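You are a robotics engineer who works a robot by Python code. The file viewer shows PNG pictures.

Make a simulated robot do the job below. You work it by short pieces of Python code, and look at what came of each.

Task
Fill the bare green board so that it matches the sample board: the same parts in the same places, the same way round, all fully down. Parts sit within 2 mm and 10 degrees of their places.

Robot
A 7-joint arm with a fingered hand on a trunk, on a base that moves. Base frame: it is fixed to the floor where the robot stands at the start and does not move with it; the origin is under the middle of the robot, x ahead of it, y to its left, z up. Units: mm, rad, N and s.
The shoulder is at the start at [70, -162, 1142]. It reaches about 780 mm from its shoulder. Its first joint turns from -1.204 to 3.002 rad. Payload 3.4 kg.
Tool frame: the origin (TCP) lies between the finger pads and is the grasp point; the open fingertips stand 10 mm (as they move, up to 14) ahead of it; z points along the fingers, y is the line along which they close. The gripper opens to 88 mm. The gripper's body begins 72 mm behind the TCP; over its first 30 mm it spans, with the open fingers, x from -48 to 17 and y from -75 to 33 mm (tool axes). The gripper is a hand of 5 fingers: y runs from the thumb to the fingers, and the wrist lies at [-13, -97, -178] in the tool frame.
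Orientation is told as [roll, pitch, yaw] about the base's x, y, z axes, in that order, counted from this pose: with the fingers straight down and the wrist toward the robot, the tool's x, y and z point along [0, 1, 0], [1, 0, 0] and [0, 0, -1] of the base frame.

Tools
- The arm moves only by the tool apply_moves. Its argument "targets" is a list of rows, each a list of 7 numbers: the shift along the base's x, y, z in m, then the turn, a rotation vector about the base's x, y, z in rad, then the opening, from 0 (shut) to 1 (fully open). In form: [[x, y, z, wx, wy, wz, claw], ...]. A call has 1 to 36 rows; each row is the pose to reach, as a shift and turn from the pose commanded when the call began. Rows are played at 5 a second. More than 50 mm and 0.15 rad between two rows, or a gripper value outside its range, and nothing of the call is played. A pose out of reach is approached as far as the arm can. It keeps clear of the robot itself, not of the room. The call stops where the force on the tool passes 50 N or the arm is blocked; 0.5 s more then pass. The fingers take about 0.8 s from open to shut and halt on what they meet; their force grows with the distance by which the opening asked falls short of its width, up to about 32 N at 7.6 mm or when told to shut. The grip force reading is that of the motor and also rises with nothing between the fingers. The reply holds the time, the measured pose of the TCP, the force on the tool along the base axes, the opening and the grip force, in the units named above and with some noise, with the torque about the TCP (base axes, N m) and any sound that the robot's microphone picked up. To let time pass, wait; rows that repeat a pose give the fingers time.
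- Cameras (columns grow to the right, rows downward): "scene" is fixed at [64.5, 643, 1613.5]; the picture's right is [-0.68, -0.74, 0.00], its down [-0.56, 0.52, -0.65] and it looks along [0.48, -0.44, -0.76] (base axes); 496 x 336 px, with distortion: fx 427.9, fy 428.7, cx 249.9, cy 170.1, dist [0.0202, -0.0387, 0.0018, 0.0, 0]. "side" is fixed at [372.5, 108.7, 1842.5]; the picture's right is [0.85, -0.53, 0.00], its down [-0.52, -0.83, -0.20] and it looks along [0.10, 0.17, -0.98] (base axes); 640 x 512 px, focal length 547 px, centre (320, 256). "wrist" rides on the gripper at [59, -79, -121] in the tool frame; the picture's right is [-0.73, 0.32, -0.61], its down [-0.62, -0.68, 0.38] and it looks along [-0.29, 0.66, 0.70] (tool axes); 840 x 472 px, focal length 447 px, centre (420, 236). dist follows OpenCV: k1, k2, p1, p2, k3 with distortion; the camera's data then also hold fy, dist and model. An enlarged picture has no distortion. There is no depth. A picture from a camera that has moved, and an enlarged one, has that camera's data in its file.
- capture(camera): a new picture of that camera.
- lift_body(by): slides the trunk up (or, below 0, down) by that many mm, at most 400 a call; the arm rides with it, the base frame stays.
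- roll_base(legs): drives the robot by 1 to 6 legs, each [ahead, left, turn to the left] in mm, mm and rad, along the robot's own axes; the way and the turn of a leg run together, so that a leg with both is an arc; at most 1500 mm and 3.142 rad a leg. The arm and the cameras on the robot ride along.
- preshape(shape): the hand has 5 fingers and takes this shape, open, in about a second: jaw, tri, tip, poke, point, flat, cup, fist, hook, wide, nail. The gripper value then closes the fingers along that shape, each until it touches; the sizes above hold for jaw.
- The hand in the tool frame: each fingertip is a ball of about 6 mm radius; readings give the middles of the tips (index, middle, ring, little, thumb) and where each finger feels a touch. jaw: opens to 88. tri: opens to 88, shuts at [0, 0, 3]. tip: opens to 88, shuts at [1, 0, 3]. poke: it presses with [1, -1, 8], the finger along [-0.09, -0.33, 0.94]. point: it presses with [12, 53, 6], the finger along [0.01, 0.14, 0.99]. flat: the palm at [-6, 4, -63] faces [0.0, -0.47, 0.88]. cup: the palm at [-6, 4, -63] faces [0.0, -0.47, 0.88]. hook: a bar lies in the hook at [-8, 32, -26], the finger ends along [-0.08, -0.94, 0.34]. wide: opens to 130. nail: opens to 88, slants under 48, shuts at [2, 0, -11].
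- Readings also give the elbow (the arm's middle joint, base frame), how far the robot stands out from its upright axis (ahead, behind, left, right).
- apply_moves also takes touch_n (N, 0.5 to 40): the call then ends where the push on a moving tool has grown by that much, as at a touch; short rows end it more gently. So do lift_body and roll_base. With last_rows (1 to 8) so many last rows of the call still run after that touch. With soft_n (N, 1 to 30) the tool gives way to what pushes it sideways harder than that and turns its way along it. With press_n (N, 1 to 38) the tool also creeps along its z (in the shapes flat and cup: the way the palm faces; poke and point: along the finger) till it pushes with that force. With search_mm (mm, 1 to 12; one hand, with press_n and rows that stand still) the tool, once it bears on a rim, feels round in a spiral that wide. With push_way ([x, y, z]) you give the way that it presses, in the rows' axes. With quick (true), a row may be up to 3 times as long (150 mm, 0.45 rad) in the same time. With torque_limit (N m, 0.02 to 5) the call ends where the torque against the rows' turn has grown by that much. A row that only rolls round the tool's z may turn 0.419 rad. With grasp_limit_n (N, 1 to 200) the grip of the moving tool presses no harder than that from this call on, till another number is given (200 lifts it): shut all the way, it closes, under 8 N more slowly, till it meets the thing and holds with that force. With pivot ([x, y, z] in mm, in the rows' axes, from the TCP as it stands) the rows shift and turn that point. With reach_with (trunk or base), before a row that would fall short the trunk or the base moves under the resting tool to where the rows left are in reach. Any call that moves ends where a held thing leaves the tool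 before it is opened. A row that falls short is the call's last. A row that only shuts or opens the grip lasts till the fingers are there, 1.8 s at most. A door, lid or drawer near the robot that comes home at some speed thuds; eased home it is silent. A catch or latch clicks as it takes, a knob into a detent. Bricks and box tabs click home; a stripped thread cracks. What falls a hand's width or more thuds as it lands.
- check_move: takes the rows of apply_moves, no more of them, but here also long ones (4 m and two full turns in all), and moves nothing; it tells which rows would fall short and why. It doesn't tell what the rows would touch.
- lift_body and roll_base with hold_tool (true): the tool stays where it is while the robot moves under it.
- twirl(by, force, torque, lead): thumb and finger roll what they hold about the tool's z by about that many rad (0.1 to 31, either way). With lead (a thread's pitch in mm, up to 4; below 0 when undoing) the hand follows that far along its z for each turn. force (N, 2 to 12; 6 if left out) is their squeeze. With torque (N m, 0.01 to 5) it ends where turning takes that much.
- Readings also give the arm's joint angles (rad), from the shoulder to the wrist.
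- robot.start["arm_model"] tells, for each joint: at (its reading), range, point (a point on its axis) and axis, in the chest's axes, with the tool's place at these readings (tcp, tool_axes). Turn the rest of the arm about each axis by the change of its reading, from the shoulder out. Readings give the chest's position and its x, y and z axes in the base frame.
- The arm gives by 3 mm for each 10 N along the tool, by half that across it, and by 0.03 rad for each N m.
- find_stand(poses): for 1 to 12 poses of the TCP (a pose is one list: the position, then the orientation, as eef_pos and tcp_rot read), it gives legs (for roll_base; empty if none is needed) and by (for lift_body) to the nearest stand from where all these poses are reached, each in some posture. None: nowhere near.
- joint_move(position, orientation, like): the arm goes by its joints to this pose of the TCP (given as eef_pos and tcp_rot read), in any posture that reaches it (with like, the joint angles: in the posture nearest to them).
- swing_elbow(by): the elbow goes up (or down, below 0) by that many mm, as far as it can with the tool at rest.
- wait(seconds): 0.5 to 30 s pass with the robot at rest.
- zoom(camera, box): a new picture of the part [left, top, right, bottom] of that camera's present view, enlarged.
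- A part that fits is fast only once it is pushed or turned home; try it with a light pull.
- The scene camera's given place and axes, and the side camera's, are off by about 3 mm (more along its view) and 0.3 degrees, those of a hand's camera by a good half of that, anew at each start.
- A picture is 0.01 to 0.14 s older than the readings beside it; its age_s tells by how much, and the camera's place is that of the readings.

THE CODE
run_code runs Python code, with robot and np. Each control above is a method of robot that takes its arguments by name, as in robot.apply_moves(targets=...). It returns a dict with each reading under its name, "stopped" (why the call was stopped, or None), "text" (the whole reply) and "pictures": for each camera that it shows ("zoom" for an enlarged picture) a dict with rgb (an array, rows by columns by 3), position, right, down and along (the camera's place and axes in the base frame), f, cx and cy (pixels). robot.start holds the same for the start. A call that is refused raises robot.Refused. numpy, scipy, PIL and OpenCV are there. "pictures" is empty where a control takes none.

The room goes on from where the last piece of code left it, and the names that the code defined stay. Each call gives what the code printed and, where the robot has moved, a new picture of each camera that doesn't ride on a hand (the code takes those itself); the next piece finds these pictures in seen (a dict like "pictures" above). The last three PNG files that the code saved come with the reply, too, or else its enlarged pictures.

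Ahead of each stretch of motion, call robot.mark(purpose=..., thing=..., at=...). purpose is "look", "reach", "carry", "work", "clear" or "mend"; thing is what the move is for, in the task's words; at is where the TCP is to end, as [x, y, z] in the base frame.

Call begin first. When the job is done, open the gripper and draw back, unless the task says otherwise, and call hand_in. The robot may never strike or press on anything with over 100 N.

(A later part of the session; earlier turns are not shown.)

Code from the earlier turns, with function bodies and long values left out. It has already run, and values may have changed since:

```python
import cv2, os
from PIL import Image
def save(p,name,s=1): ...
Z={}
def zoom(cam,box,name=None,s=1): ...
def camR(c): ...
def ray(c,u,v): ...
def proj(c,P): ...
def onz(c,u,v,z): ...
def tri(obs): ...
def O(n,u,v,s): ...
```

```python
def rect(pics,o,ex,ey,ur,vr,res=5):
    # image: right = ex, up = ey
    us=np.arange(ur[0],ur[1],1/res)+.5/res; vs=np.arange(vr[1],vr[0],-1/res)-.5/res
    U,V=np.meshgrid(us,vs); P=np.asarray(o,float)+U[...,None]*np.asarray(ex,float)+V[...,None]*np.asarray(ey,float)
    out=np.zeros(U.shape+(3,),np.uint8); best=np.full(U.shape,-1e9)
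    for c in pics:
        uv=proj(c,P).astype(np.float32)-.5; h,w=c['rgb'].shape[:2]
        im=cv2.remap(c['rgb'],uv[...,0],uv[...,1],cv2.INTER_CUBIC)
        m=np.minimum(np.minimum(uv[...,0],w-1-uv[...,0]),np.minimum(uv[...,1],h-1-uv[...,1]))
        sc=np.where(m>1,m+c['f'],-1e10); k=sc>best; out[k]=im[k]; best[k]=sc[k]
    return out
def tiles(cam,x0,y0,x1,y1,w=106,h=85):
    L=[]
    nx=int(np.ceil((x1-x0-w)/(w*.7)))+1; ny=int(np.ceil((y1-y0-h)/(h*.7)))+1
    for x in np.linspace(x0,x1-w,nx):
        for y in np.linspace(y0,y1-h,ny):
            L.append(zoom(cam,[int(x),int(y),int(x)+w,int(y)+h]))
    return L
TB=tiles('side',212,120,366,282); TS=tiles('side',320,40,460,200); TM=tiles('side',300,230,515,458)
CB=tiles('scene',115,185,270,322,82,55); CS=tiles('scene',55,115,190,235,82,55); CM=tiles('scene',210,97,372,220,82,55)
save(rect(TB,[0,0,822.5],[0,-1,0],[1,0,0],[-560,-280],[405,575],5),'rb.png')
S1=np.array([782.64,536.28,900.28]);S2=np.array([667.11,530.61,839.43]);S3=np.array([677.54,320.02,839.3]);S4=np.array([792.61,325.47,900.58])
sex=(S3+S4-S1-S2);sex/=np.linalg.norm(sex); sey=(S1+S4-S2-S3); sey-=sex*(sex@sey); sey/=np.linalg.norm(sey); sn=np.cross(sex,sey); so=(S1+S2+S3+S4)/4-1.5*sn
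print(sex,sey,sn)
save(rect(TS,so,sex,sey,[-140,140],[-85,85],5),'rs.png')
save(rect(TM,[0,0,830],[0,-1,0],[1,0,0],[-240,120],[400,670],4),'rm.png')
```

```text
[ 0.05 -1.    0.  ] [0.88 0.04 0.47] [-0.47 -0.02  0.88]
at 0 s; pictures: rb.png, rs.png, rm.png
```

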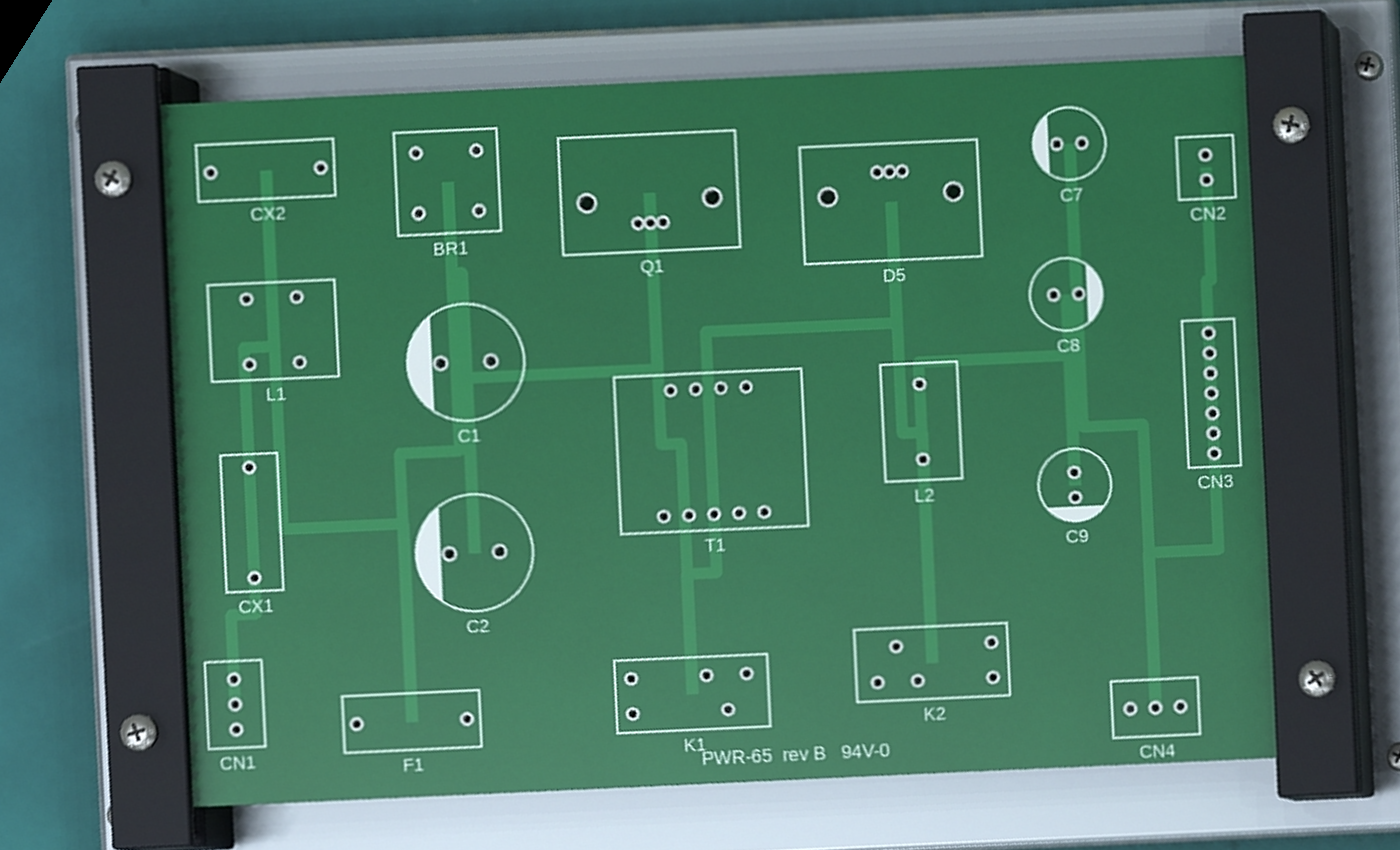

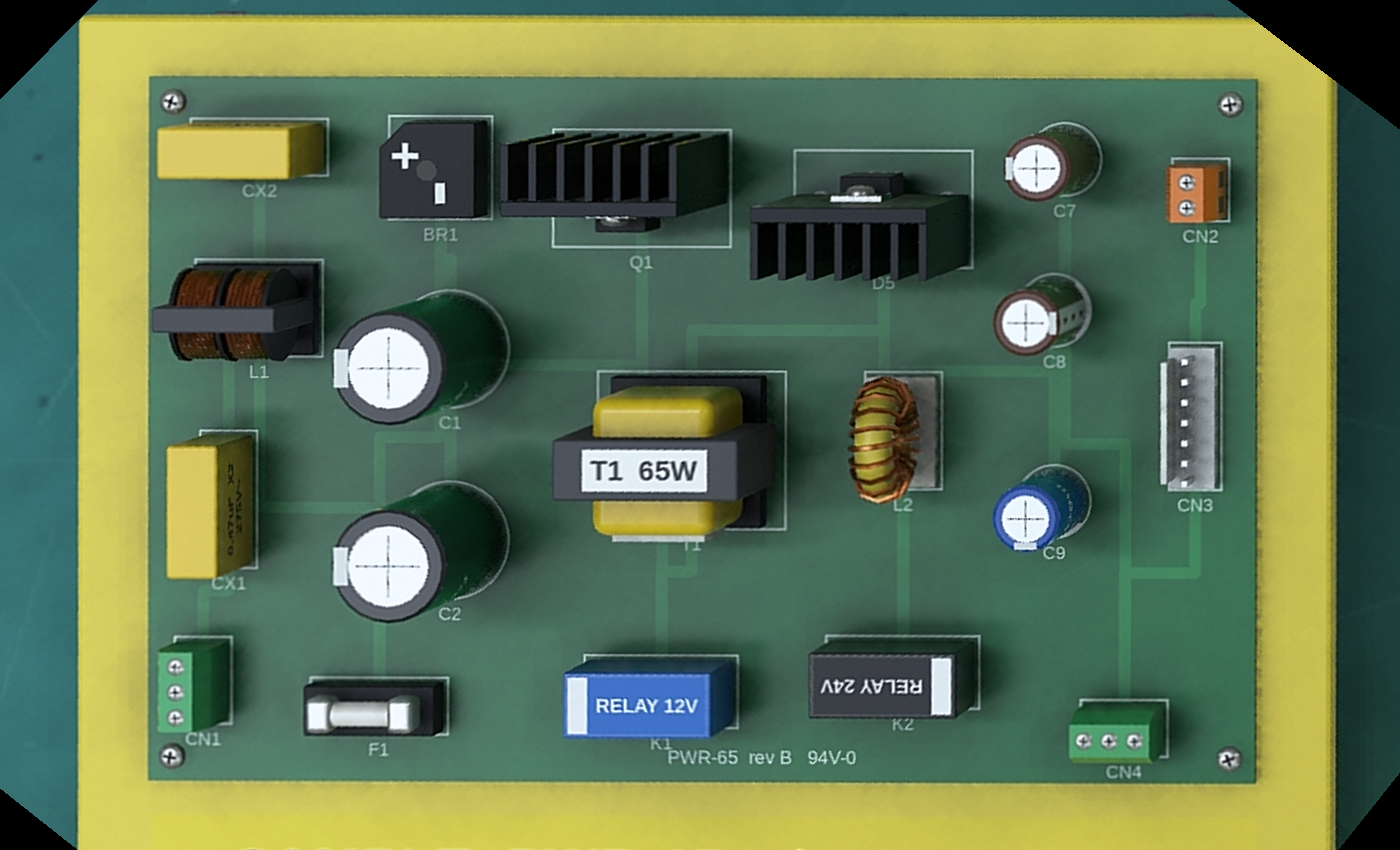

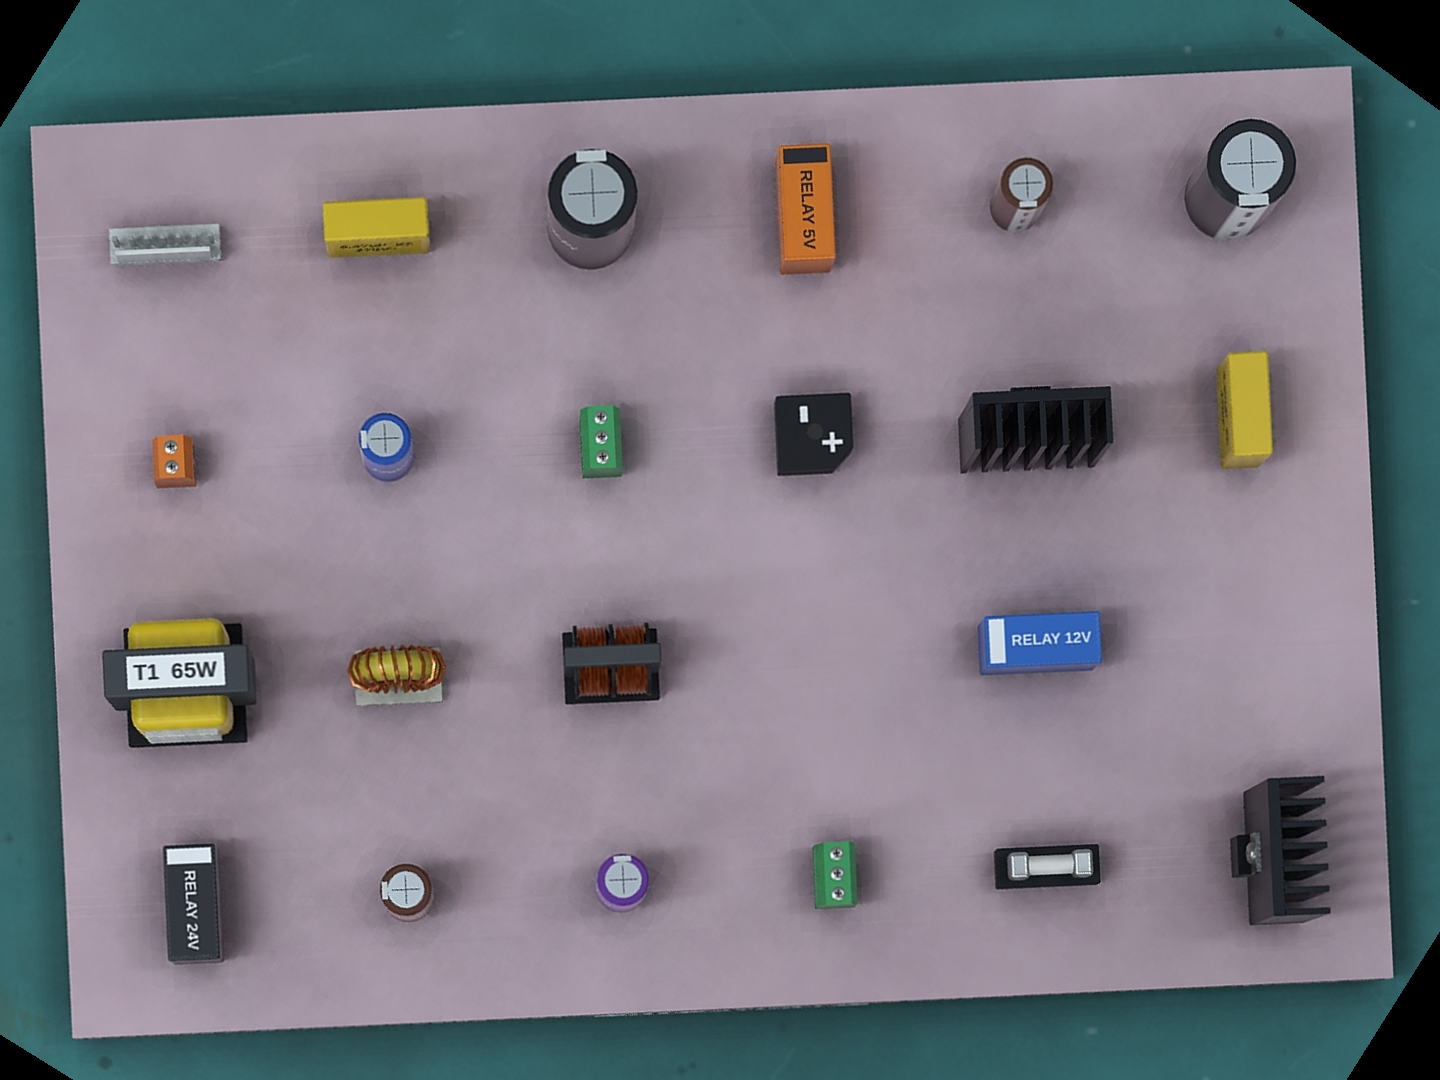

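```python
from scipy.spatial.transform import Rotation as Ro
from scipy.optimize import least_squares
import time
AM=robot.start['arm_model']; q0=np.array(AM['at']); PT=np.array(AM['point']); AX=np.array(AM['axis']); AX/=np.linalg.norm(AX,axis=1)[:,None]; RG=np.array(AM['range'])
R0=np.array([[0,1,0],[1,0,0],[0,0,-1.]]).T
def rod(a,t):
    K=np.array([[0,-a[2],a[1]],[a[2],0,-a[0]],[-a[1],a[0],0]]); return np.eye(3)+np.sin(t)*K+(1-np.cos(t))*K@K
def fk(q,full=False):
    R=np.eye(3);t=np.zeros(3);ps=[];ax=[]
    for i in range(7):
        ps.append(R@PT[i]+t);ax.append(R@AX[i])
        Ri=rod(AX[i],q[i]-q0[i]); t=t+R@(PT[i]-Ri@PT[i]); R=R@Ri
    p=R@np.array(AM['tcp'])+t; Rt=R@np.array(AM['tool_axes']).T
    return (p,Rt,np.array(ps),np.array(ax)) if full else (p,Rt)
def Rtool(rpy): return Ro.from_euler('xyz',rpy).as_matrix()@R0
def ik(p,Rt,q,it=60,center=0.05):
    q=np.array(q,float); mid=RG.mean(1); half=(RG[:,1]-RG[:,0])/2
    for k in range(it):
        pp,RR,ps,ax=fk(q,True)
        e=np.r_[(p-pp)/300,Ro.from_matrix(Rt@RR.T).as_rotvec()]
        J=np.r_[np.cross(ax,pp-ps).T/300,ax.T]
        Ji=J.T@np.linalg.inv(J@J.T+1e-3*np.eye(6))
        g=-((q-mid)/half)**5/half
        dq=Ji@e+((np.eye(7)-Ji@J)@g*center*10 if k<it-10 else 0)
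        m=np.abs(dq).max()
        if m>.3: dq*=.3/m
        q=np.clip(q+dq,RG[:,0],RG[:,1])
    pp,RR=fk(q); err=np.linalg.norm(p-pp)+300*np.linalg.norm(Ro.from_matrix(Rt@RR.T).as_rotvec())
    return q,err,np.min(np.minimum(q-RG[:,0],RG[:,1]-q))
print(np.linalg.norm(PT[3]-PT[1]),np.linalg.norm(PT[5]-PT[3]),np.linalg.norm(np.array(AM['tcp'])-PT[5]))
for poses in ([[490,420,840,0,0,0],[530,-80,830,0,0,0]],[[490,500,840,0,0,y] for y in(-0.8,0,.8,1.6)]+[[600,-80,830,0,0,y] for y in (-.8,0,.8,1.6)]):
    r=robot.find_stand(poses=poses); print(r['text'])
```

```text
310.2370867578536 262.6022277133231 202.87607054554266
legs: [[75.0, 225.0, 0.0]]
by: 0.0
legs: [[150.0, 225.0, 0.0], [0.0, 0.0, 0.524]]
by: 0.0
at 0 s; pictures: scene, side
```

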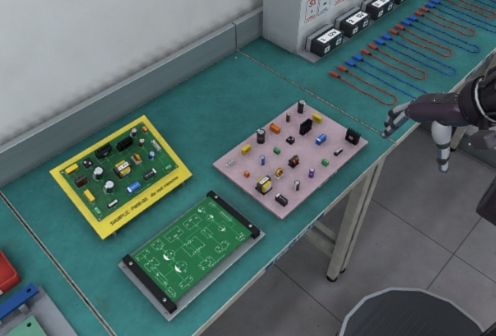

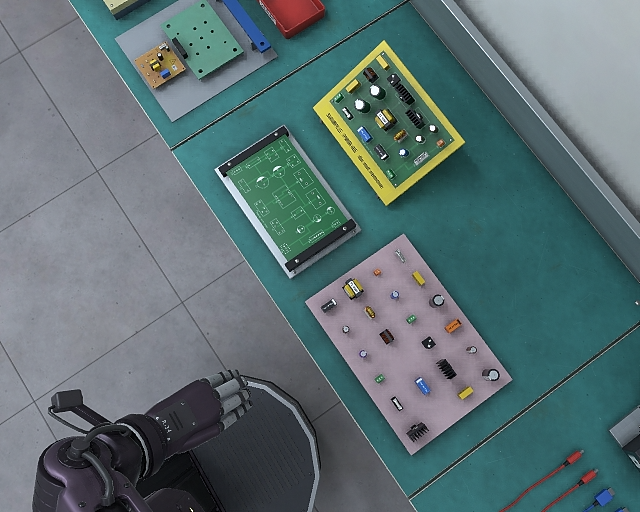

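```python
t0=time.time()
rng=np.random.default_rng(0)
def iks(p,Rt,n=6,seed=None):
    best=None
    for k in range(n):
        qs=seed if (k==0 and seed is not None) else rng.uniform(RG[:,0]*.8,RG[:,1]*.8)
        q,e,m=ik(p,Rt,qs,it=40)
        if e<1 and (best is None or m>best[2]): best=(q,e,m)
        if best and best[2]>.15: break
    return best
yaws=np.radians(np.arange(-90,181,30))
print('yaws',np.degrees(yaws))
for cz in (1142,1000,1280):
  for nm,P in dict(b1=[440,520,840],b2=[540,330,840],m1=[450,-70,830],m2=[610,-70,830],m3=[600,190,830]).items():
    ch=np.array([80,380,cz]); s=''; seed=None
    for y in yaws:
        b=iks(np.array(P)-ch,Rtool([0,0,y]),n=4,seed=seed)
        if b: seed=b[0]
        s+=' %5.2f'%b[2] if b else '   -  '
    print(cz,nm,s)
print(time.time()-t0)
```

```text
yaws [-90. -60. -30.   0.  30.  60.  90. 120. 150. 180.]
1142 b1    -     -     -     -    0.21  0.46  0.64  0.48  0.25  0.01
1142 b2    -     -     -    0.18  0.43  0.59  0.51  0.28  0.09   -  
1142 m1   0.24  0.27  0.30  0.19  0.67  0.41  0.02   -     -    0.06
1142 m2   0.26  0.25  0.35  0.32  0.18   -     -     -     -     -  
1142 m3   0.03  0.11  0.22  0.39  0.36  0.45  0.29  0.01   -     -  
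1000 b1    -     -     -    0.19  0.36  0.39  0.55  0.41  0.16   -  
1000 b2   0.00  0.15  0.23  0.30  0.33  0.43  0.39  0.16   -     -  
1000 m1   0.08  0.24  0.38  0.40  0.33  0.15   -     -     -     -  
1000 m2   0.21  0.22  0.35  0.37  0.19   -     -     -     -     -  
1000 m3   0.00  0.05  0.20  0.33  0.23  0.16  0.20   -     -     -  
1280 b1    -     -     -    0.11  0.17  0.41  0.62  0.49  0.24   -  
1280 b2   0.04  0.08  0.07  0.22  0.62  0.90  0.60  0.30  0.09   -  
1280 m1   0.16  0.39  0.81  1.00  0.95  0.48  0.06   -     -    0.07
1280 m2   0.26  0.43  0.47  0.52   -     -     -     -     -     -  
1280 m3   0.13  0.21  0.22  0.45  0.76  0.63  0.29   -     -     -  
7.123188257217407
at 0 s; pictures: none, as the robot has not moved
```

```python
def mpx(px,py): return np.array([670-py/4,240-px/4])
def bpx(px,py): return np.array([575-py/5,560-px/5])
MAT=dict(W=mpx(165,243),Xa=mpx(376,217),BigA=mpx(592,213),BrB=mpx(1024,190),BigB=mpx(1238,182),Or=mpx(173,458),Blue=mpx(385,443),G1=mpx(601,437),BR=mpx(815,431),H1=mpx(1038,417),Xb=mpx(1249,405),
 T=mpx(180,675),Tor=mpx(397,668),Ch=mpx(612,659),K1=mpx(1042,640),K2=mpx(191,901),BrA=mpx(407,891),G2=mpx(836,873),F=mpx(1050,864),H2=mpx(1285,850))
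BRD=dict(CX2=bpx(265,170),L1=bpx(273,331),CX1=bpx(252,522),CN1=bpx(235,704),BR1=bpx(447,182),C1=bpx(466,362),C2=bpx(474,552),F1=bpx(412,721),Q1=bpx(649,192),T1=bpx(711,451),K1=bpx(692,693),D5=bpx(891,202),L2=bpx(921,421),K2=bpx(932,662),C7=bpx(1069,143),C8=bpx(1066,294),C9=bpx(1075,485),CN4=bpx(1155,707),CN2=bpx(1206,167),CN3=bpx(1211,393))
print(onz(Z['bare'],240,510,800),onz(Z['bare'],0,150,800))
need=[('W',90),('Xb',90),('Xb',-90),('G2',90),('G2',0),('K2',90),('BR',-90),('Or',90),('G1',90),('H2',0),('H1',0),('F',0),('BigB',0)],[('CN3',0),('CX2',0),('CX1',90),('CN4',0),('K2',0),('BR1',90),('CN2',90),('CN1',90),('CN1',0),('Q1',90),('F1',0),('K1',0),('L1',0),('T1',0)]
t0=time.time()
print(need)
for bx,by in ((20,250),(100,250),(20,330),(100,330),(100,400)):
  for cz in (1060,1142,1240):
    ch=np.array([bx,by,cz]); s=''
    for D,L,z in ((MAT,need[0],830),(BRD,need[1],840)):
      for n,y in L:
        b=iks(np.r_[D[n],z]-ch,Rtool([0,0,np.radians(y+2.55)]),n=5)
        s+=' %3d'%(b[2]*100) if b else '   -'
      s+=' |'
    print('%3d %3d %4d'%(bx,by,cz),s)
print(time.time()-t0)
zoom('scene',[330,120,372,150],'x1',2);zoom('scene',[295,110,337,140],'x2',2);zoom('scene',[90,138,150,178],'x3',2)
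```

```text
[359.04 297.76 800.  ] [348.63 582.04 800.  ]
([('W', 90), ('Xb', 90), ('Xb', -90), ('G2', 90), ('G2', 0), ('K2', 90), ('BR', -90), ('Or', 90), ('G1', 90), ('H2', 0), ('H1', 0), ('F', 0), ('BigB', 0)], [('CN3', 0), ('CX2', 0), ('CX1', 90), ('CN4', 0), ('K2', 0), ('BR1', 90), ('CN2', 90), ('CN1', 90), ('CN1', 0), ('Q1', 90), ('F1', 0), ('K1', 0), ('L1', 0), ('T1', 0)])
 20 250 1060   18   -   7  23  18  42   0  33  21  40  33  26  32 |  32   -  22  25  27  19  38  25   -  31   -  11   -  21 |
 20 250 1142   33   -   9   0  22  57   8  33  28  19  61  37  29 |  22   -  19  16  17  15  52  23   -  33   0  14   -  19 |
 20 250 1240    -   -  16  44  32  62  12  17  24  71  49  17  74 |  17   -   5  14  19   -  57  15   -  12   1  10   -   2 |
100 250 1060   34   5   0  41   -  24   0  44  25  14  33   -  27 |   -   -  11  18   -  15  28   0   -  14   -   3   -   - |
100 250 1142   38  18   -  36   2  33   -  44  35  22   7  11  15 |  20   -  28   -   9  35  61  27   -  49   -   -   -   8 |
100 250 1240   45  16   9  53  28  46  10  48  40  49  70  36  27 |   -   -  22   8   6  28  58  21   -  43   -   1   -   2 |
 20 330 1060   19   -  20  16  31  35   2  23   9  33  54  44  42 |  26  21  47  21   -   -  35  34   -  54   -  29  21  26 |
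 20 330 1142   22   -  18  18  38  37  10  26  13  67  63  51  50 |   -  21  47   1  17  40  42  50  12  42   -  17   0  18 |
 20 330 1240    -   -  25  20  63  46  11  33  11  94  31  76  41 |  24  19  38   -  18  34  46  45   8  49   3   3  20   4 |
100 330 1060    0   -   0  18   4  27   0  24   4  35  44  18  19 |   -   -  52   -   -  15  55  52   -  49   8  19  14   - |
100 330 1142   35   -  15  34  16  38   1  40  25  46  64  30  55 |   -   -  25   -   -  28  59  15   -  30   -   7  13  19 |
100 330 1240   27   -  19  52  41  58   0  69  30  72  86  53  90 |   4  12  51   8   8  55  53  52   0   4   3   8  12   3 |
100 400 1060    4   -  19  37  19  37   9  27  15  57  48  43  28 |   2  26  53   -   -  50  40  18  16  43  17   -  24   - |
100 400 1142   26   -  21  18  18  30   7  34  15  26  48  48  85 |   5  19   8   -   -  44  43  47   8  46  12   4  16   - |
100 400 1240   41   -  19  34  15  44  10  59   3  53  22  52  86 |   1  13  29   6   7  43  15  20   7  49   8  10  16   5 |
18.172048807144165
at 0 s; pictures: x1.png, x2.png, x3.png
```

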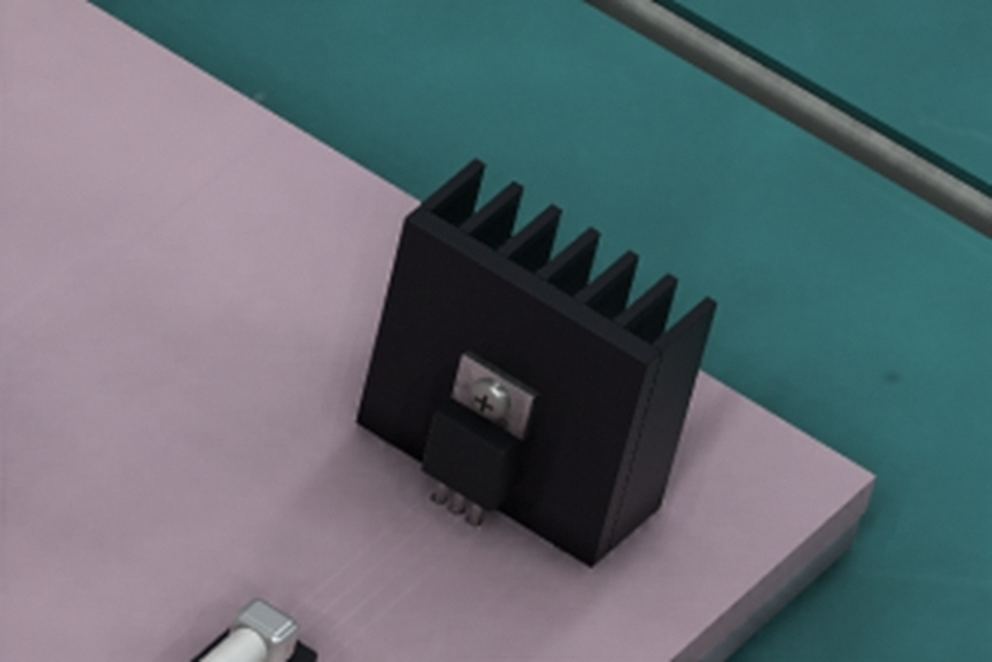

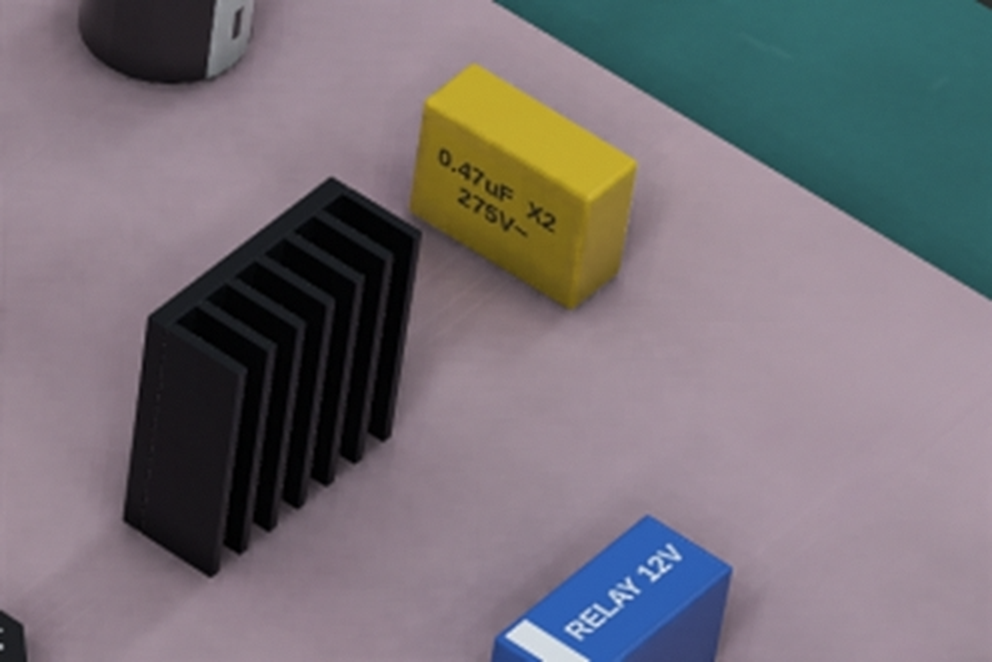

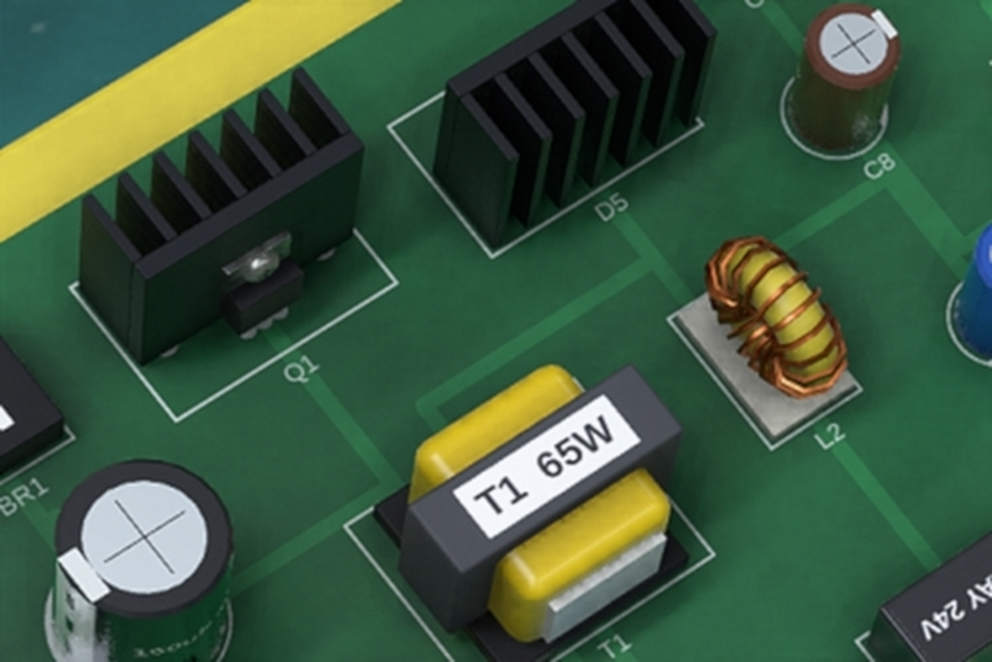

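```python
SH=PT[1].copy(); WR=PT[5].copy(); TCP0=np.array(AM['tcp']); RT0=np.array(AM['tool_axes']).T; W_tool=RT0.T@(WR-TCP0)
def rodv(a,t):
    K=np.array([[0,-a[2],a[1]],[a[2],0,-a[0]],[-a[1],a[0],0]]); t=np.asarray(t)[...,None,None]; return np.eye(3)+np.sin(t)*K+(1-np.cos(t))*(K@K)
def ang(a,u,v):
    u=u-(u@a)[...,None]*a; v=v-(v@a)[...,None]*a; return np.arctan2(np.cross(u,v)@a,(u*v).sum(-1))
def dec3(R,a,b,c):
    # R=Ra Rb Rc
    t=R@c; k=t@a; cb=(c@b)*(a@b); A=a@c-cb; B=a@np.cross(b,c); r=np.hypot(A,B); ph=np.arctan2(B,A); out=[]
    ok=np.abs((k-cb)/r)<=1
    for s in (1,-1):
        t2=ph+s*np.arccos(np.clip((k-cb)/r,-1,1)); Rb=rodv(b,t2); t1=ang(a,Rb@c,t)
        Rc=np.swapaxes(rodv(a,t1)@Rb,-1,-2)@R; t3=ang(c,np.broadcast_to(b,t.shape),Rc@b)
        out.append(np.where(ok[:,None],np.stack([t1,t2,t3],-1),np.nan))
    return out
q4s=np.linspace(RG[3,0]+.1,RG[3,1]+.2,300); w4=PT[3]+rodv(AX[3],q4s-q0[3])@(WR-PT[3]); d4=np.linalg.norm(w4-SH,axis=1); i0=d4.argmax()
PSI=np.linspace(-np.pi,np.pi,120,endpoint=False)
def aik(p,Rt):
    w=p+Rt@W_tool; d=np.linalg.norm(w-SH)
    if d>d4[i0]-2 or d<d4[-1]: return None
    q4=np.interp(d,d4[i0:][::-1],q4s[i0:][::-1]); R4=rod(AX[3],q4-q0[3]); wl=PT[3]+R4@(WR-PT[3])-SH; wl/=np.linalg.norm(wl); u=(w-SH)/d
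    el=PT[3]-SH; el=el-wl*(el@wl); el/=np.linalg.norm(el); up=np.array([0,0,1.])-u*u[2]; up/=np.linalg.norm(up)
    Rs=rodv(u,PSI)@(np.c_[u,up,np.cross(u,up)]@np.c_[wl,el,np.cross(wl,el)].T)
    Rw=np.swapaxes(Rs@R4,-1,-2)@(Rt@RT0.T); Q=[]
    mid=RG.mean(1)
    for a in dec3(Rs,*AX[:3]):
        for b in dec3(Rw,*AX[4:]):
            q=np.c_[a+q0[:3],np.full(len(PSI),q4),b+q0[4:]]; Q.append((q-mid+np.pi)%(2*np.pi)-np.pi+mid)
    Q=np.array(Q); m=np.nan_to_num(np.minimum(Q-RG[:,0],RG[:,1]-Q).min(-1),nan=-9)
    return Q,m,SH+Rs@(PT[3]-SH)
Q,m,E=aik(TCP0,RT0); i=np.unravel_index(np.abs(np.nan_to_num(Q,nan=9)-q0).sum(-1).argmin(),m.shape); print(i,Q[i],np.degrees(PSI[i[1]]))
def show(P,yaw,ch):
    r=aik(np.array(P)-ch,Rtool([0,0,np.radians(yaw)]))
    if r is None: return 'far'
    Q,m,E=r; mm=m.max(0); br=m.argmax(0)
    return ''.join('.' if mm[k]<0 else ('abcd'[br[k]] if mm[k]<.15 else 'ABCD'[br[k]]) for k in range(0,120,2))
ch=np.array([40,330,1142])
for n,D,z in (('CN1',BRD,840),('T1',BRD,840),('CN2',BRD,840),('W',MAT,830),('BR',MAT,830),('Xb',MAT,830),('G2',MAT,830)):
    for y in (-90,0,90,180): print('%4s %4d'%(n,y),show(np.r_[D[n],z],y+2.55,ch))
```

```text
(np.int64(3), np.int64(70)) [ 2.7  -0.14 -1.5   2.03  2.   -1.37  2.14] 29.999999999999993
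 CN1  -90 ............................................................
 CN1    0 ......................................cccc..................
 CN1   90 ...................................ccCDDDDDDDDDDDDDDccc.....
 CN1  180 ............................................................
  T1  -90 ............................................................
  T1    0 ..................................cccCCCCccc................
  T1   90 ....................................ccCCCDDDDDDDDCCcc.......
  T1  180 ............................................................
 CN2  -90 ...................................cc.......................
 CN2    0 ....................................ccCCCCCCccc.............
 CN2   90 .....................................cCCCCCCCCCCCCcc........
 CN2  180 ............................................................
   W  -90 ....................................cc......................
   W    0 .....................................ccCCCDCCCCCCCcccc......
   W   90 .......................cc............cCCCCCCCCCccc..........
   W  180 far
  BR  -90 .......................c.............ccc....................
  BR    0 ................cccccCCcc........bbbaa.cCCDDDCCCCCCCddd.....
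  BR   90 .....................................cCCCCcccc..............
  BR  180 far
  Xb  -90 ......cccCCccccccccCCCCcc.............cccc..................
  Xb    0 ..............cccCCCCCCCcc.....aaaaaa..cCDDDDDDDDDDDDDdcc...
  Xb   90 far
  Xb  180 far
  G2  -90 ....................................a.......................
  G2    0 ...................cccCcc.......aBBBBBBBacDCCCCCCCCcc.......
  G2   90 .......................ccc.....aaaaaaa.cCCCCCCcc............
  G2  180 ....................ccccc...................................
at 0 s; pictures: none, as the robot has not moved
```

```python
def marg(P,yaw,ch,hd=0):
    Rh=rod([0,0,1.],hd)
    r=aik(Rh.T@(np.array(P)-ch),Rh.T@Rtool([0,0,np.radians(yaw)]))
    if r is None: return -1
    Q,m,E=r; k=(PSI>0.3)&(PSI<2.3)&(E[:,2]+ch[2]>960)
    return m[2][k].max() if k.any() else -1
need=[('W',90),('W',0),('Xb',90),('Xb',-90),('Xa',-90),('Xa',90),('G2',90),('G1',90),('K2',90),('BR',-90),('BigB',0),('K1',90),('F',90)],[('CN3',0),('CN3',-90),('CX2',0),('CN4',0),('CN4',-90),('K2',0),('BR1',90),('CN1',90),('F1',0),('K1',0),('L1',0),('T1',0)]
print(' '*20+''.join('%8s'%(n+str(y)) for L in need for n,y in L))
for hd in (0,-.4,.3):
 for sx,sy in ((90,120),(90,220),(90,320),(150,220),(150,320),(150,420)):
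  for cz in (1060,1160,1260):
    ch=np.array([sx,sy,cz])-rod([0,0,1.],hd)@SH; s=''
    for D,L,z in ((MAT,need[0],830),(BRD,need[1],840)):
      for n,y in L:
        b=marg(np.r_[D[n],z],y+2.55,ch,hd); s+='%8d'%(b*100) if b>0 else '       -'
    print('%4.1f %4d %4d %4d '%(hd,ch[0],ch[1],cz),s)
```

```text
-
-0.4   88  295 1060        33      51       -      12       2      22      41      34      59      12      21      23      30      24       -       -      16       -       7       -       -       -       -       -       -
-0.4   88  295 1160        31      50       -      17       1      20      48      39      65      12      23      30      39      21       -       -      10       -       3       -       -       -       -       -       -
-0.4   88  295 1260         -      36       -      24       -       -      53      32      68      16      13      26      44      20       -       -      12       -       7       -       -       -       0       -       5
-0.4   88  395 1060        16      57       -      18       8       -      21      11      50      12      25       -       7      36       2       4      12       4      23      26      20       4      19       4      24
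-0.4   88  395 1160        12      55       -      25      12       -      30      13      56      16      41       -      15      31       0       5      21       -      21      23      25       1      12       4      19
-0.4   88  395 1260         -      38       -      38      15       -      33       -      62      23       -       -       5       9       -       4       2       -      11      13      28       5      14       7      19
-0.4   88  495 1060         -      60       -      26      11       -       -       -      34      17       -       -       -      31      16      29       6      20      10      50      47      20      12      28      31
-0.4   88  495 1160         -      65       -      38      17       -       -       -      42      24       -       -       -      27      13      27      14      13      16      48      40      18      22      25      29
-0.4   88  495 1260         -      62       -       -       -       -       -       -      48      35       -       -       -       4      10      24       -       7       -      40      56      11       1      22       7
-0.4  148  395 1060        38      51       -      14      12      26      23      27      42      10       9       8      12      12       5       2       -       5       3      35       8       -      10       0      17
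-0.4  148  395 1160        44      37       -      20      12      32      36      34      55      13      20      17      24      21       2       1       6       -       9      36      14       -       1       -      10
-0.4  148  395 1260        41      17       -      31      15      19      42      34      66      18      53      10      30       0       1       8       -       -       4      31      30       -       1       4      12
-0.4  148  495 1060        18      61       -      22      13       -       2       0      37      13      58       -       -       7      19      25       -      21       -      61      32       0       -      23       8
-0.4  148  495 1160        22      54       -      34      15       -      12       3      47      19       -       -       -      15      12      22       0      12       4      61      20       5       6      16      19
-0.4  148  495 1260         -      37       -      49      21       -      10       -      56      30       -       -       -       -       7      19       -       3       -      57      42       1       -      17       -
-0.4  148  595 1060         -      30       -      38      16       -       -       -      16      21       -       -       -      18      11      28       -      10       -      57      27       -       -      15       3
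-0.4  148  595 1160         -      41       -       -      23       -       -       -      28      32       -       -       -      30       7      27       9       3       6      61      40       0       1      21      13
-0.4  148  595 1260         -      41       -       -      33       -       -       -      34      46       -       -       -      16       7       5       9       1       -      64      62       -       -       -       -
 0.3  -24  253 1060        32      46       -       0       -      21      26      30      58       -      21      15      14      28       -      31      22       2      27      58      33      30      29      31      30
 0.3  -24  253 1160        36      52       -      14       5      20      51      39      72       7      23      30      39      28       0      31      19       5      22      56      35      27      24      31      29
 0.3  -24  253 1260         -      37       -      29       -       -      62      34      81      19      28      29      50      27       2      17      20       5      24       -      48      26      26      28      33
 0.3  -24  353 1060        15      52       -       6       -       -       3       9      39       -      17       -       -      26       0      36      12       3      19      59      29      25      23      32      26
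 0.3  -24  353 1160        13      55       -      24      10       -      28      13      60      13      46       -      15      30       3      37      16       6      18      68      29      21      19      33      26
 0.3  -24  353 1260         -      38       -      45      22       -      36       -      74      28       -       -       6       9      10      44       2       8      13      70      46      21      21      37      26
 0.3  -24  453 1060         -      56       -      22       4       -       -       -      15       4       -       -       -      30       -      34       6       -      10      55      38      20      12      29      24
 0.3  -24  453 1160         -      68       -      38      17       -       -       -      42      22       -       -       -      27       3      36      14       0      16      64      39      15      17      31      29
 0.3  -24  453 1260         -      65       -       -       -       -       -       -      56      42       -       -       -       4      11      33       -       9       -      69      56      12       1      27       7
 0.3   35  353 1060        34      42       -       -       -      23      12      17      36       -       -       -      15      12       1      29       -       6       3      47       7      24      13      28      21
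 0.3   35  353 1160        44      37       -      17       6      33      24      34      55       6      14      16      15      18       5      28       2       7       6      53      26      14      10      24      16
 0.3   35  353 1260        45      17       -      38      18      20      52      37      80      23      75      11      34       0       8      33       -       7       7      72      30      11       8      26      17
 0.3   35  453 1060        14      53       -       7       -       -       9       -       7       -      57       -       -       7       -      25       -       -       -      59       6       0       -      23       8
 0.3   35  453 1160        23      54       -      34      11       -       9       3      36      14       -       -       -      15       1      25       0       1       4      68      20       5       2      19      14
 0.3   35  453 1260         -      37       -      58      26       -      11       -      69      36       -       -       -       -       9      23       -       4       -      81      42       4       -      19       -
 0.3   35  553 1060         -      21       -      36       3       -       -       -      19       2       -       -       -      18       -      24       -       -       -      49      27       -       -      15       3
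 0.3   35  553 1160         -      39       -       -      20       -       -       -      15      32       -       -       -      30       -      27       9       -       6      64      40       0       1      21      13
 0.3   35  553 1260         -      63       -       -      39       -       -       -      41      56       -       -       -      16      10       5       9       3       -      74      62       -       -       -       -
at 0 s; pictures: none, as the robot has not moved
```

```python
need=[('W',90),('Xb',90),('Xa',0),('G2',90),('G1',90),('K2',90),('BR',-90),('BigB',60),('K1',0),('F',0),('H2',0),('H2',-90)],[('CN3',0),('CX2',0),('CN4',0),('K2',0),('BR1',90),('CN1',90),('CX1',90),('F1',0),('K1',0),('L1',0),('T1',0)]
print(' '*20+''.join('%6s'%(n+str(y)) for L in need for n,y in L))
res=[]
for hd in (.15,.3,.45,.6):
 for sx in (70,100,130):
  for sy in (60,100,140,180):
   for cz in (1100,1160,1220):
    ch=np.array([sx,sy,cz])-rod([0,0,1.],hd)@SH; v=[]
    for D,L,z in ((MAT,need[0],830),(BRD,need[1],840)):
      for n,y in L: v.append(marg(np.r_[D[n],z],y+2.55,ch,hd))
    v=np.array(v); res.append((np.minimum(v,.2).clip(-.1).sum(),hd,ch,v))
res.sort(key=lambda a:-a[0])
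for s,hd,ch,v in res[:14]: print('%4.2f %4d %4d %4d '%(hd,ch[0],ch[1],ch[2]),''.join('%6d'%(b*100) if b>0 else '     -' for b in v))
zoom('scene',[68,150,128,190],'x1',2);zoom('scene',[80,172,140,212],'x2',2);zoom('scene',[128,125,188,178],'x3',2)
```

```text
W90  Xb90   Xa0  G290  G190  K290 BR-90BigB60   K10    F0   H20 H2-90  CN30  CX20  CN40   K20 BR190 CN190 CX190   F10   K10   L10   T10
0.60  -18  153 1219      60    28    32    80    66    53     9    56    18    12    29     2    25    26    15    20    46    32    51    25    23    34    29
0.30   15  233 1219      56     5    29    69    57    67    11    32    28    24    39     7    22    24    12    18    52    23    40    19    20    23    26
0.45   -3  174 1219      59    27    32    79    64    53     9    55    18    12    29     3    25    12    15    21    45    31    46    23    23    23    28
0.45   -3  214 1219      56     5    29    75    59    67    11    32    28    24    30     4    23    34    12    18    66    23    42    23    20    32    27
0.60  -18  193 1219      58     5    29    44    61    67    11    32    28    24    26     3    23    40    12    18    76    23    44    23    20    35    27
0.45   -3  174 1159      57    27    44    66    58    42     3    56    30    22    34     -    23    25    15    20    58    23    41    24    22    25    26
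0.60  -18  153 1159      59    27    44    39    59    42     1    57    30    22    29     -    22    35    15    20    68    23    41    24    22    32    26
0.30   15  233 1159      55    15    42    58    53    54     5    43    39    29    34     -    22    25    14    19    58    18    35    19    22    24    25
0.30   15  193 1159      57    27    44    64    58    42     4    54    30    22    34     -    25    12    18    22    44    23    34    14    22    14    27
0.45  -33  174 1099      44    12    47    47    45    50     -    40    39    22    28     -    26    24    20    24    52    35    47    27    26    27    30
0.30   15  233 1099      49    11    45    42    46    45     -    39    38    19    30     -    23    25    18    23    55    20    32    21    25    24    28
0.45   -3  174 1099      53    20    43    37    50    36     -    48    31    11    23     -    23    26    18    21    59    22    35    24    26    25    27
0.60  -18  193 1159      55    15    42    30    53    54     1    43    35    29    22     -    21    35    11    16    63    14    34    22    19    30    25
0.45   -3  214 1159      55    15    42    43    53    54     2    43    39    29    26     -    21    35    13    18    63    15    35    23    19    31    25
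at 0 s; pictures: x1.png, x2.png, x3.png
```

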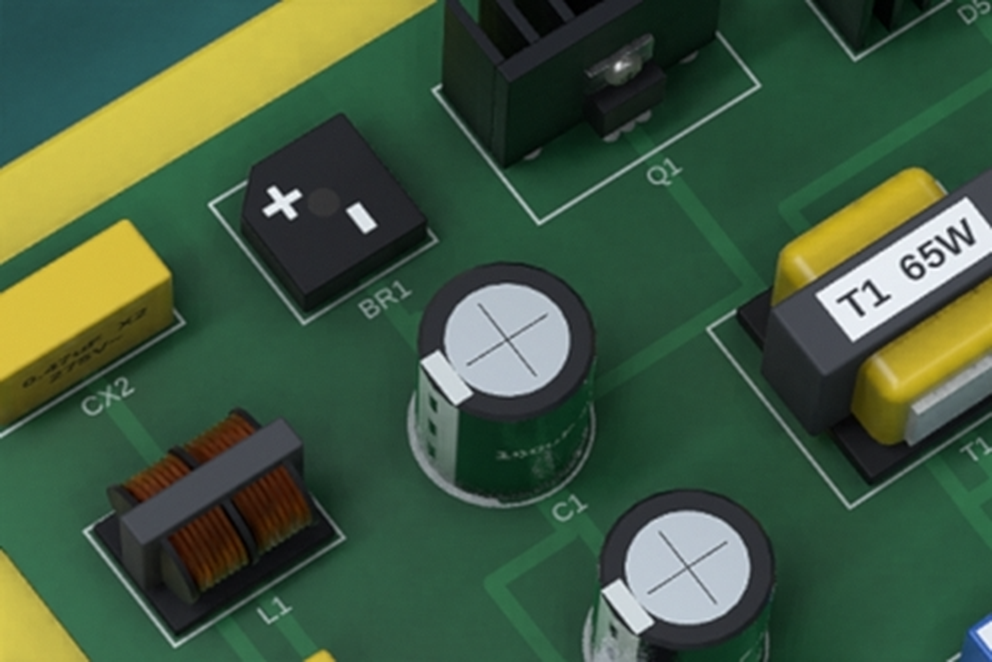

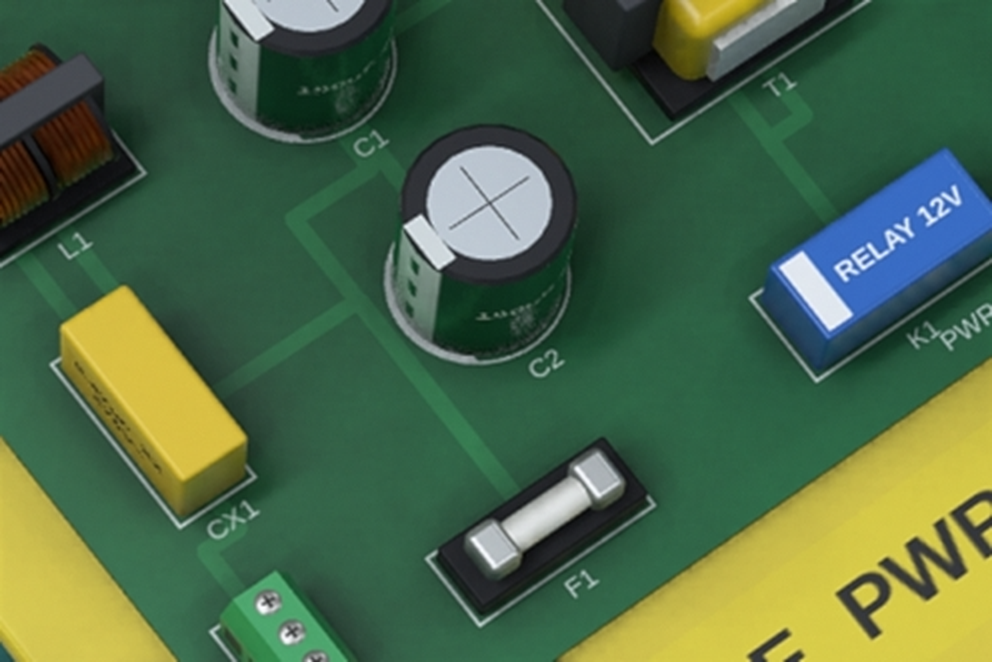

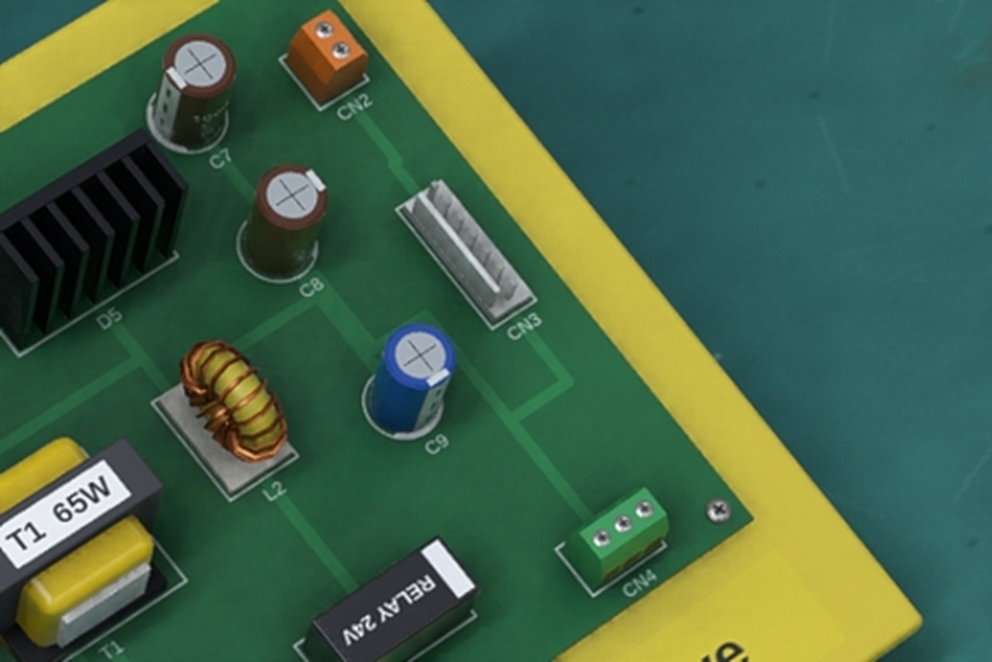

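```python
hd=.45; ch=np.array([0,185,1200.])
def best(P,yaw,ch,hd,br=2,Rt=None):
    Rh=rod([0,0,1.],hd)
    r=aik(Rh.T@(np.array(P)-ch),Rh.T@(Rtool([0,0,np.radians(yaw)]) if Rt is None else Rt))
    if r is None: return None,-1,None,None
    Q,m,E=r; k=(PSI>0.3)&(PSI<2.3)&(E[:,2]+ch[2]>960); i=np.where(k,m[br],-9).argmax()
    return Q[br,i],m[br,i],np.degrees(PSI[i]),Rh@E[i]+ch
for D,L,z in ((MAT,need[0],830),(BRD,need[1],840)):
    for n,y in L:
        q,m,ps,e=best(np.r_[D[n],z],y+2.55,ch,hd); print('%5s %4d'%(n,y),q,'%.2f %d'%(m,ps),e.round(), 'D: %.2f'%best(np.r_[D[n],z],y+2.55,ch,hd,3)[1])
a=zoom('scene',[92,200,116,216]);b=zoom('scene',[164,163,188,179]);c=zoom('side',[380,163,402,181]);d=zoom('side',[432,135,454,153])
Image.fromarray(np.vstack([np.hstack([a['rgb'],b['rgb']]),np.hstack([cv2.resize(c['rgb'],(496,397)),cv2.resize(d['rgb'],(496,397))])])).save('x1.png')
```

```text
W   90 [ 1.34  0.78 -1.94  0.98 -0.64  0.81  1.68] 0.61 65 [ 426.  -10. 1136.] D: 0.55
   Xb   90 [ 1.37  1.17 -2.28  0.81 -0.21  1.14  1.03] 0.27 41 [ 373. -121. 1155.] D: 0.22
   Xa    0 [ 1.52  0.91 -2.21  1.62 -2.51  0.81 -1.4 ] 0.35 59 [ 419.  -48. 1173.] D: 0.54
   G2   90 [ 0.84  1.5  -1.51  1.76 -0.93  0.65  1.68] 0.76 63 [ 301. -189. 1168.] D: 0.71
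   G1   90 [ 1.28  1.14 -1.87  1.29 -0.74  0.79  1.62] 0.62 65 [ 381. -109. 1148.] D: 0.57
   K2   90 [ 0.45  1.06 -0.83  1.89 -1.73  0.89  2.49] 0.51 99 [ 328. -125. 1057.] D: 0.62
   BR  -90 [ 1.64  0.78 -2.45  1.49 -1.74  1.34 -0.38] 0.08 47 [ 432.  -13. 1195.] D: 0.08
 BigB   60 [ 1.21  1.19 -1.93  0.8  -0.33  0.87  1.5 ] 0.55 54 [ 368. -124. 1141.] D: 0.47
   K1    0 [-0.45  0.92  0.24  2.01 -2.62  1.05 -2.42] 0.24 108 [ 193. -179. 1026.] D: 0.51
    F    0 [-0.54  0.6   0.45  2.19 -2.68  1.19 -2.68] 0.19 122 [ 119. -143.  976.] D: 0.33
   H2    0 [-0.77  0.78  0.57  2.07 -2.51  0.96 -2.64] 0.35 104 [ 117. -191. 1033.] D: 0.41
   H2  -90 [ 1.74  1.29 -2.54  1.96 -2.13  1.43 -0.28] -0.01 54 [ 353. -149. 1194.] D: -0.01
  CN3    0 [ 1.61  0.39 -2.31  1.82 -2.41  1.18 -0.9 ] 0.24 56 [ 441.  109. 1192.] D: 0.24
  CX2    0 [ 1.28 -0.13 -1.82  0.72 -2.3   1.13 -1.56] 0.27 83 [ 363.  258. 1108.] D: 0.27
  CN4    0 [ 1.67  0.22 -2.42  1.97 -2.38  1.25 -0.63] 0.15 50 [ 430.  159. 1210.] D: 0.15
   K2    0 [ 1.66  0.12 -2.38  1.8  -2.27  1.2  -0.7 ] 0.18 50 [ 419.  190. 1207.] D: 0.18
  BR1   90 [ 1.23  0.18 -1.58  0.75 -1.28  0.78  2.32] 0.58 92 [ 407.  173. 1097.] D: 0.58
  CN1   90 [ 1.56  0.03 -2.33  1.19 -0.92  0.24  2.73] 0.24 50 [ 407.  214. 1178.] D: 0.59
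  CX1   90 [ 1.45  0.09 -2.13  1.02 -0.97  0.43  2.57] 0.43 63 [ 411.  199. 1148.] D: 0.57
   F1    0 [ 1.58 -0.15 -2.3   1.39 -2.07  1.18 -0.9 ] 0.24 54 [ 377.  262. 1184.] D: 0.24
   K1    0 [ 1.64 -0.02 -2.35  1.63 -2.16  1.17 -0.77] 0.21 50 [ 401.  228. 1202.] D: 0.21
   L1    0 [ 1.4  -0.13 -2.06  0.93 -2.15  1.14 -1.34] 0.27 68 [ 372.  257. 1135.] D: 0.27
   T1    0 [ 1.57  0.09 -2.26  1.51 -2.21  1.15 -0.96] 0.26 56 [ 415.  199. 1183.] D: 0.26
at 0 s; pictures: x1.png
```

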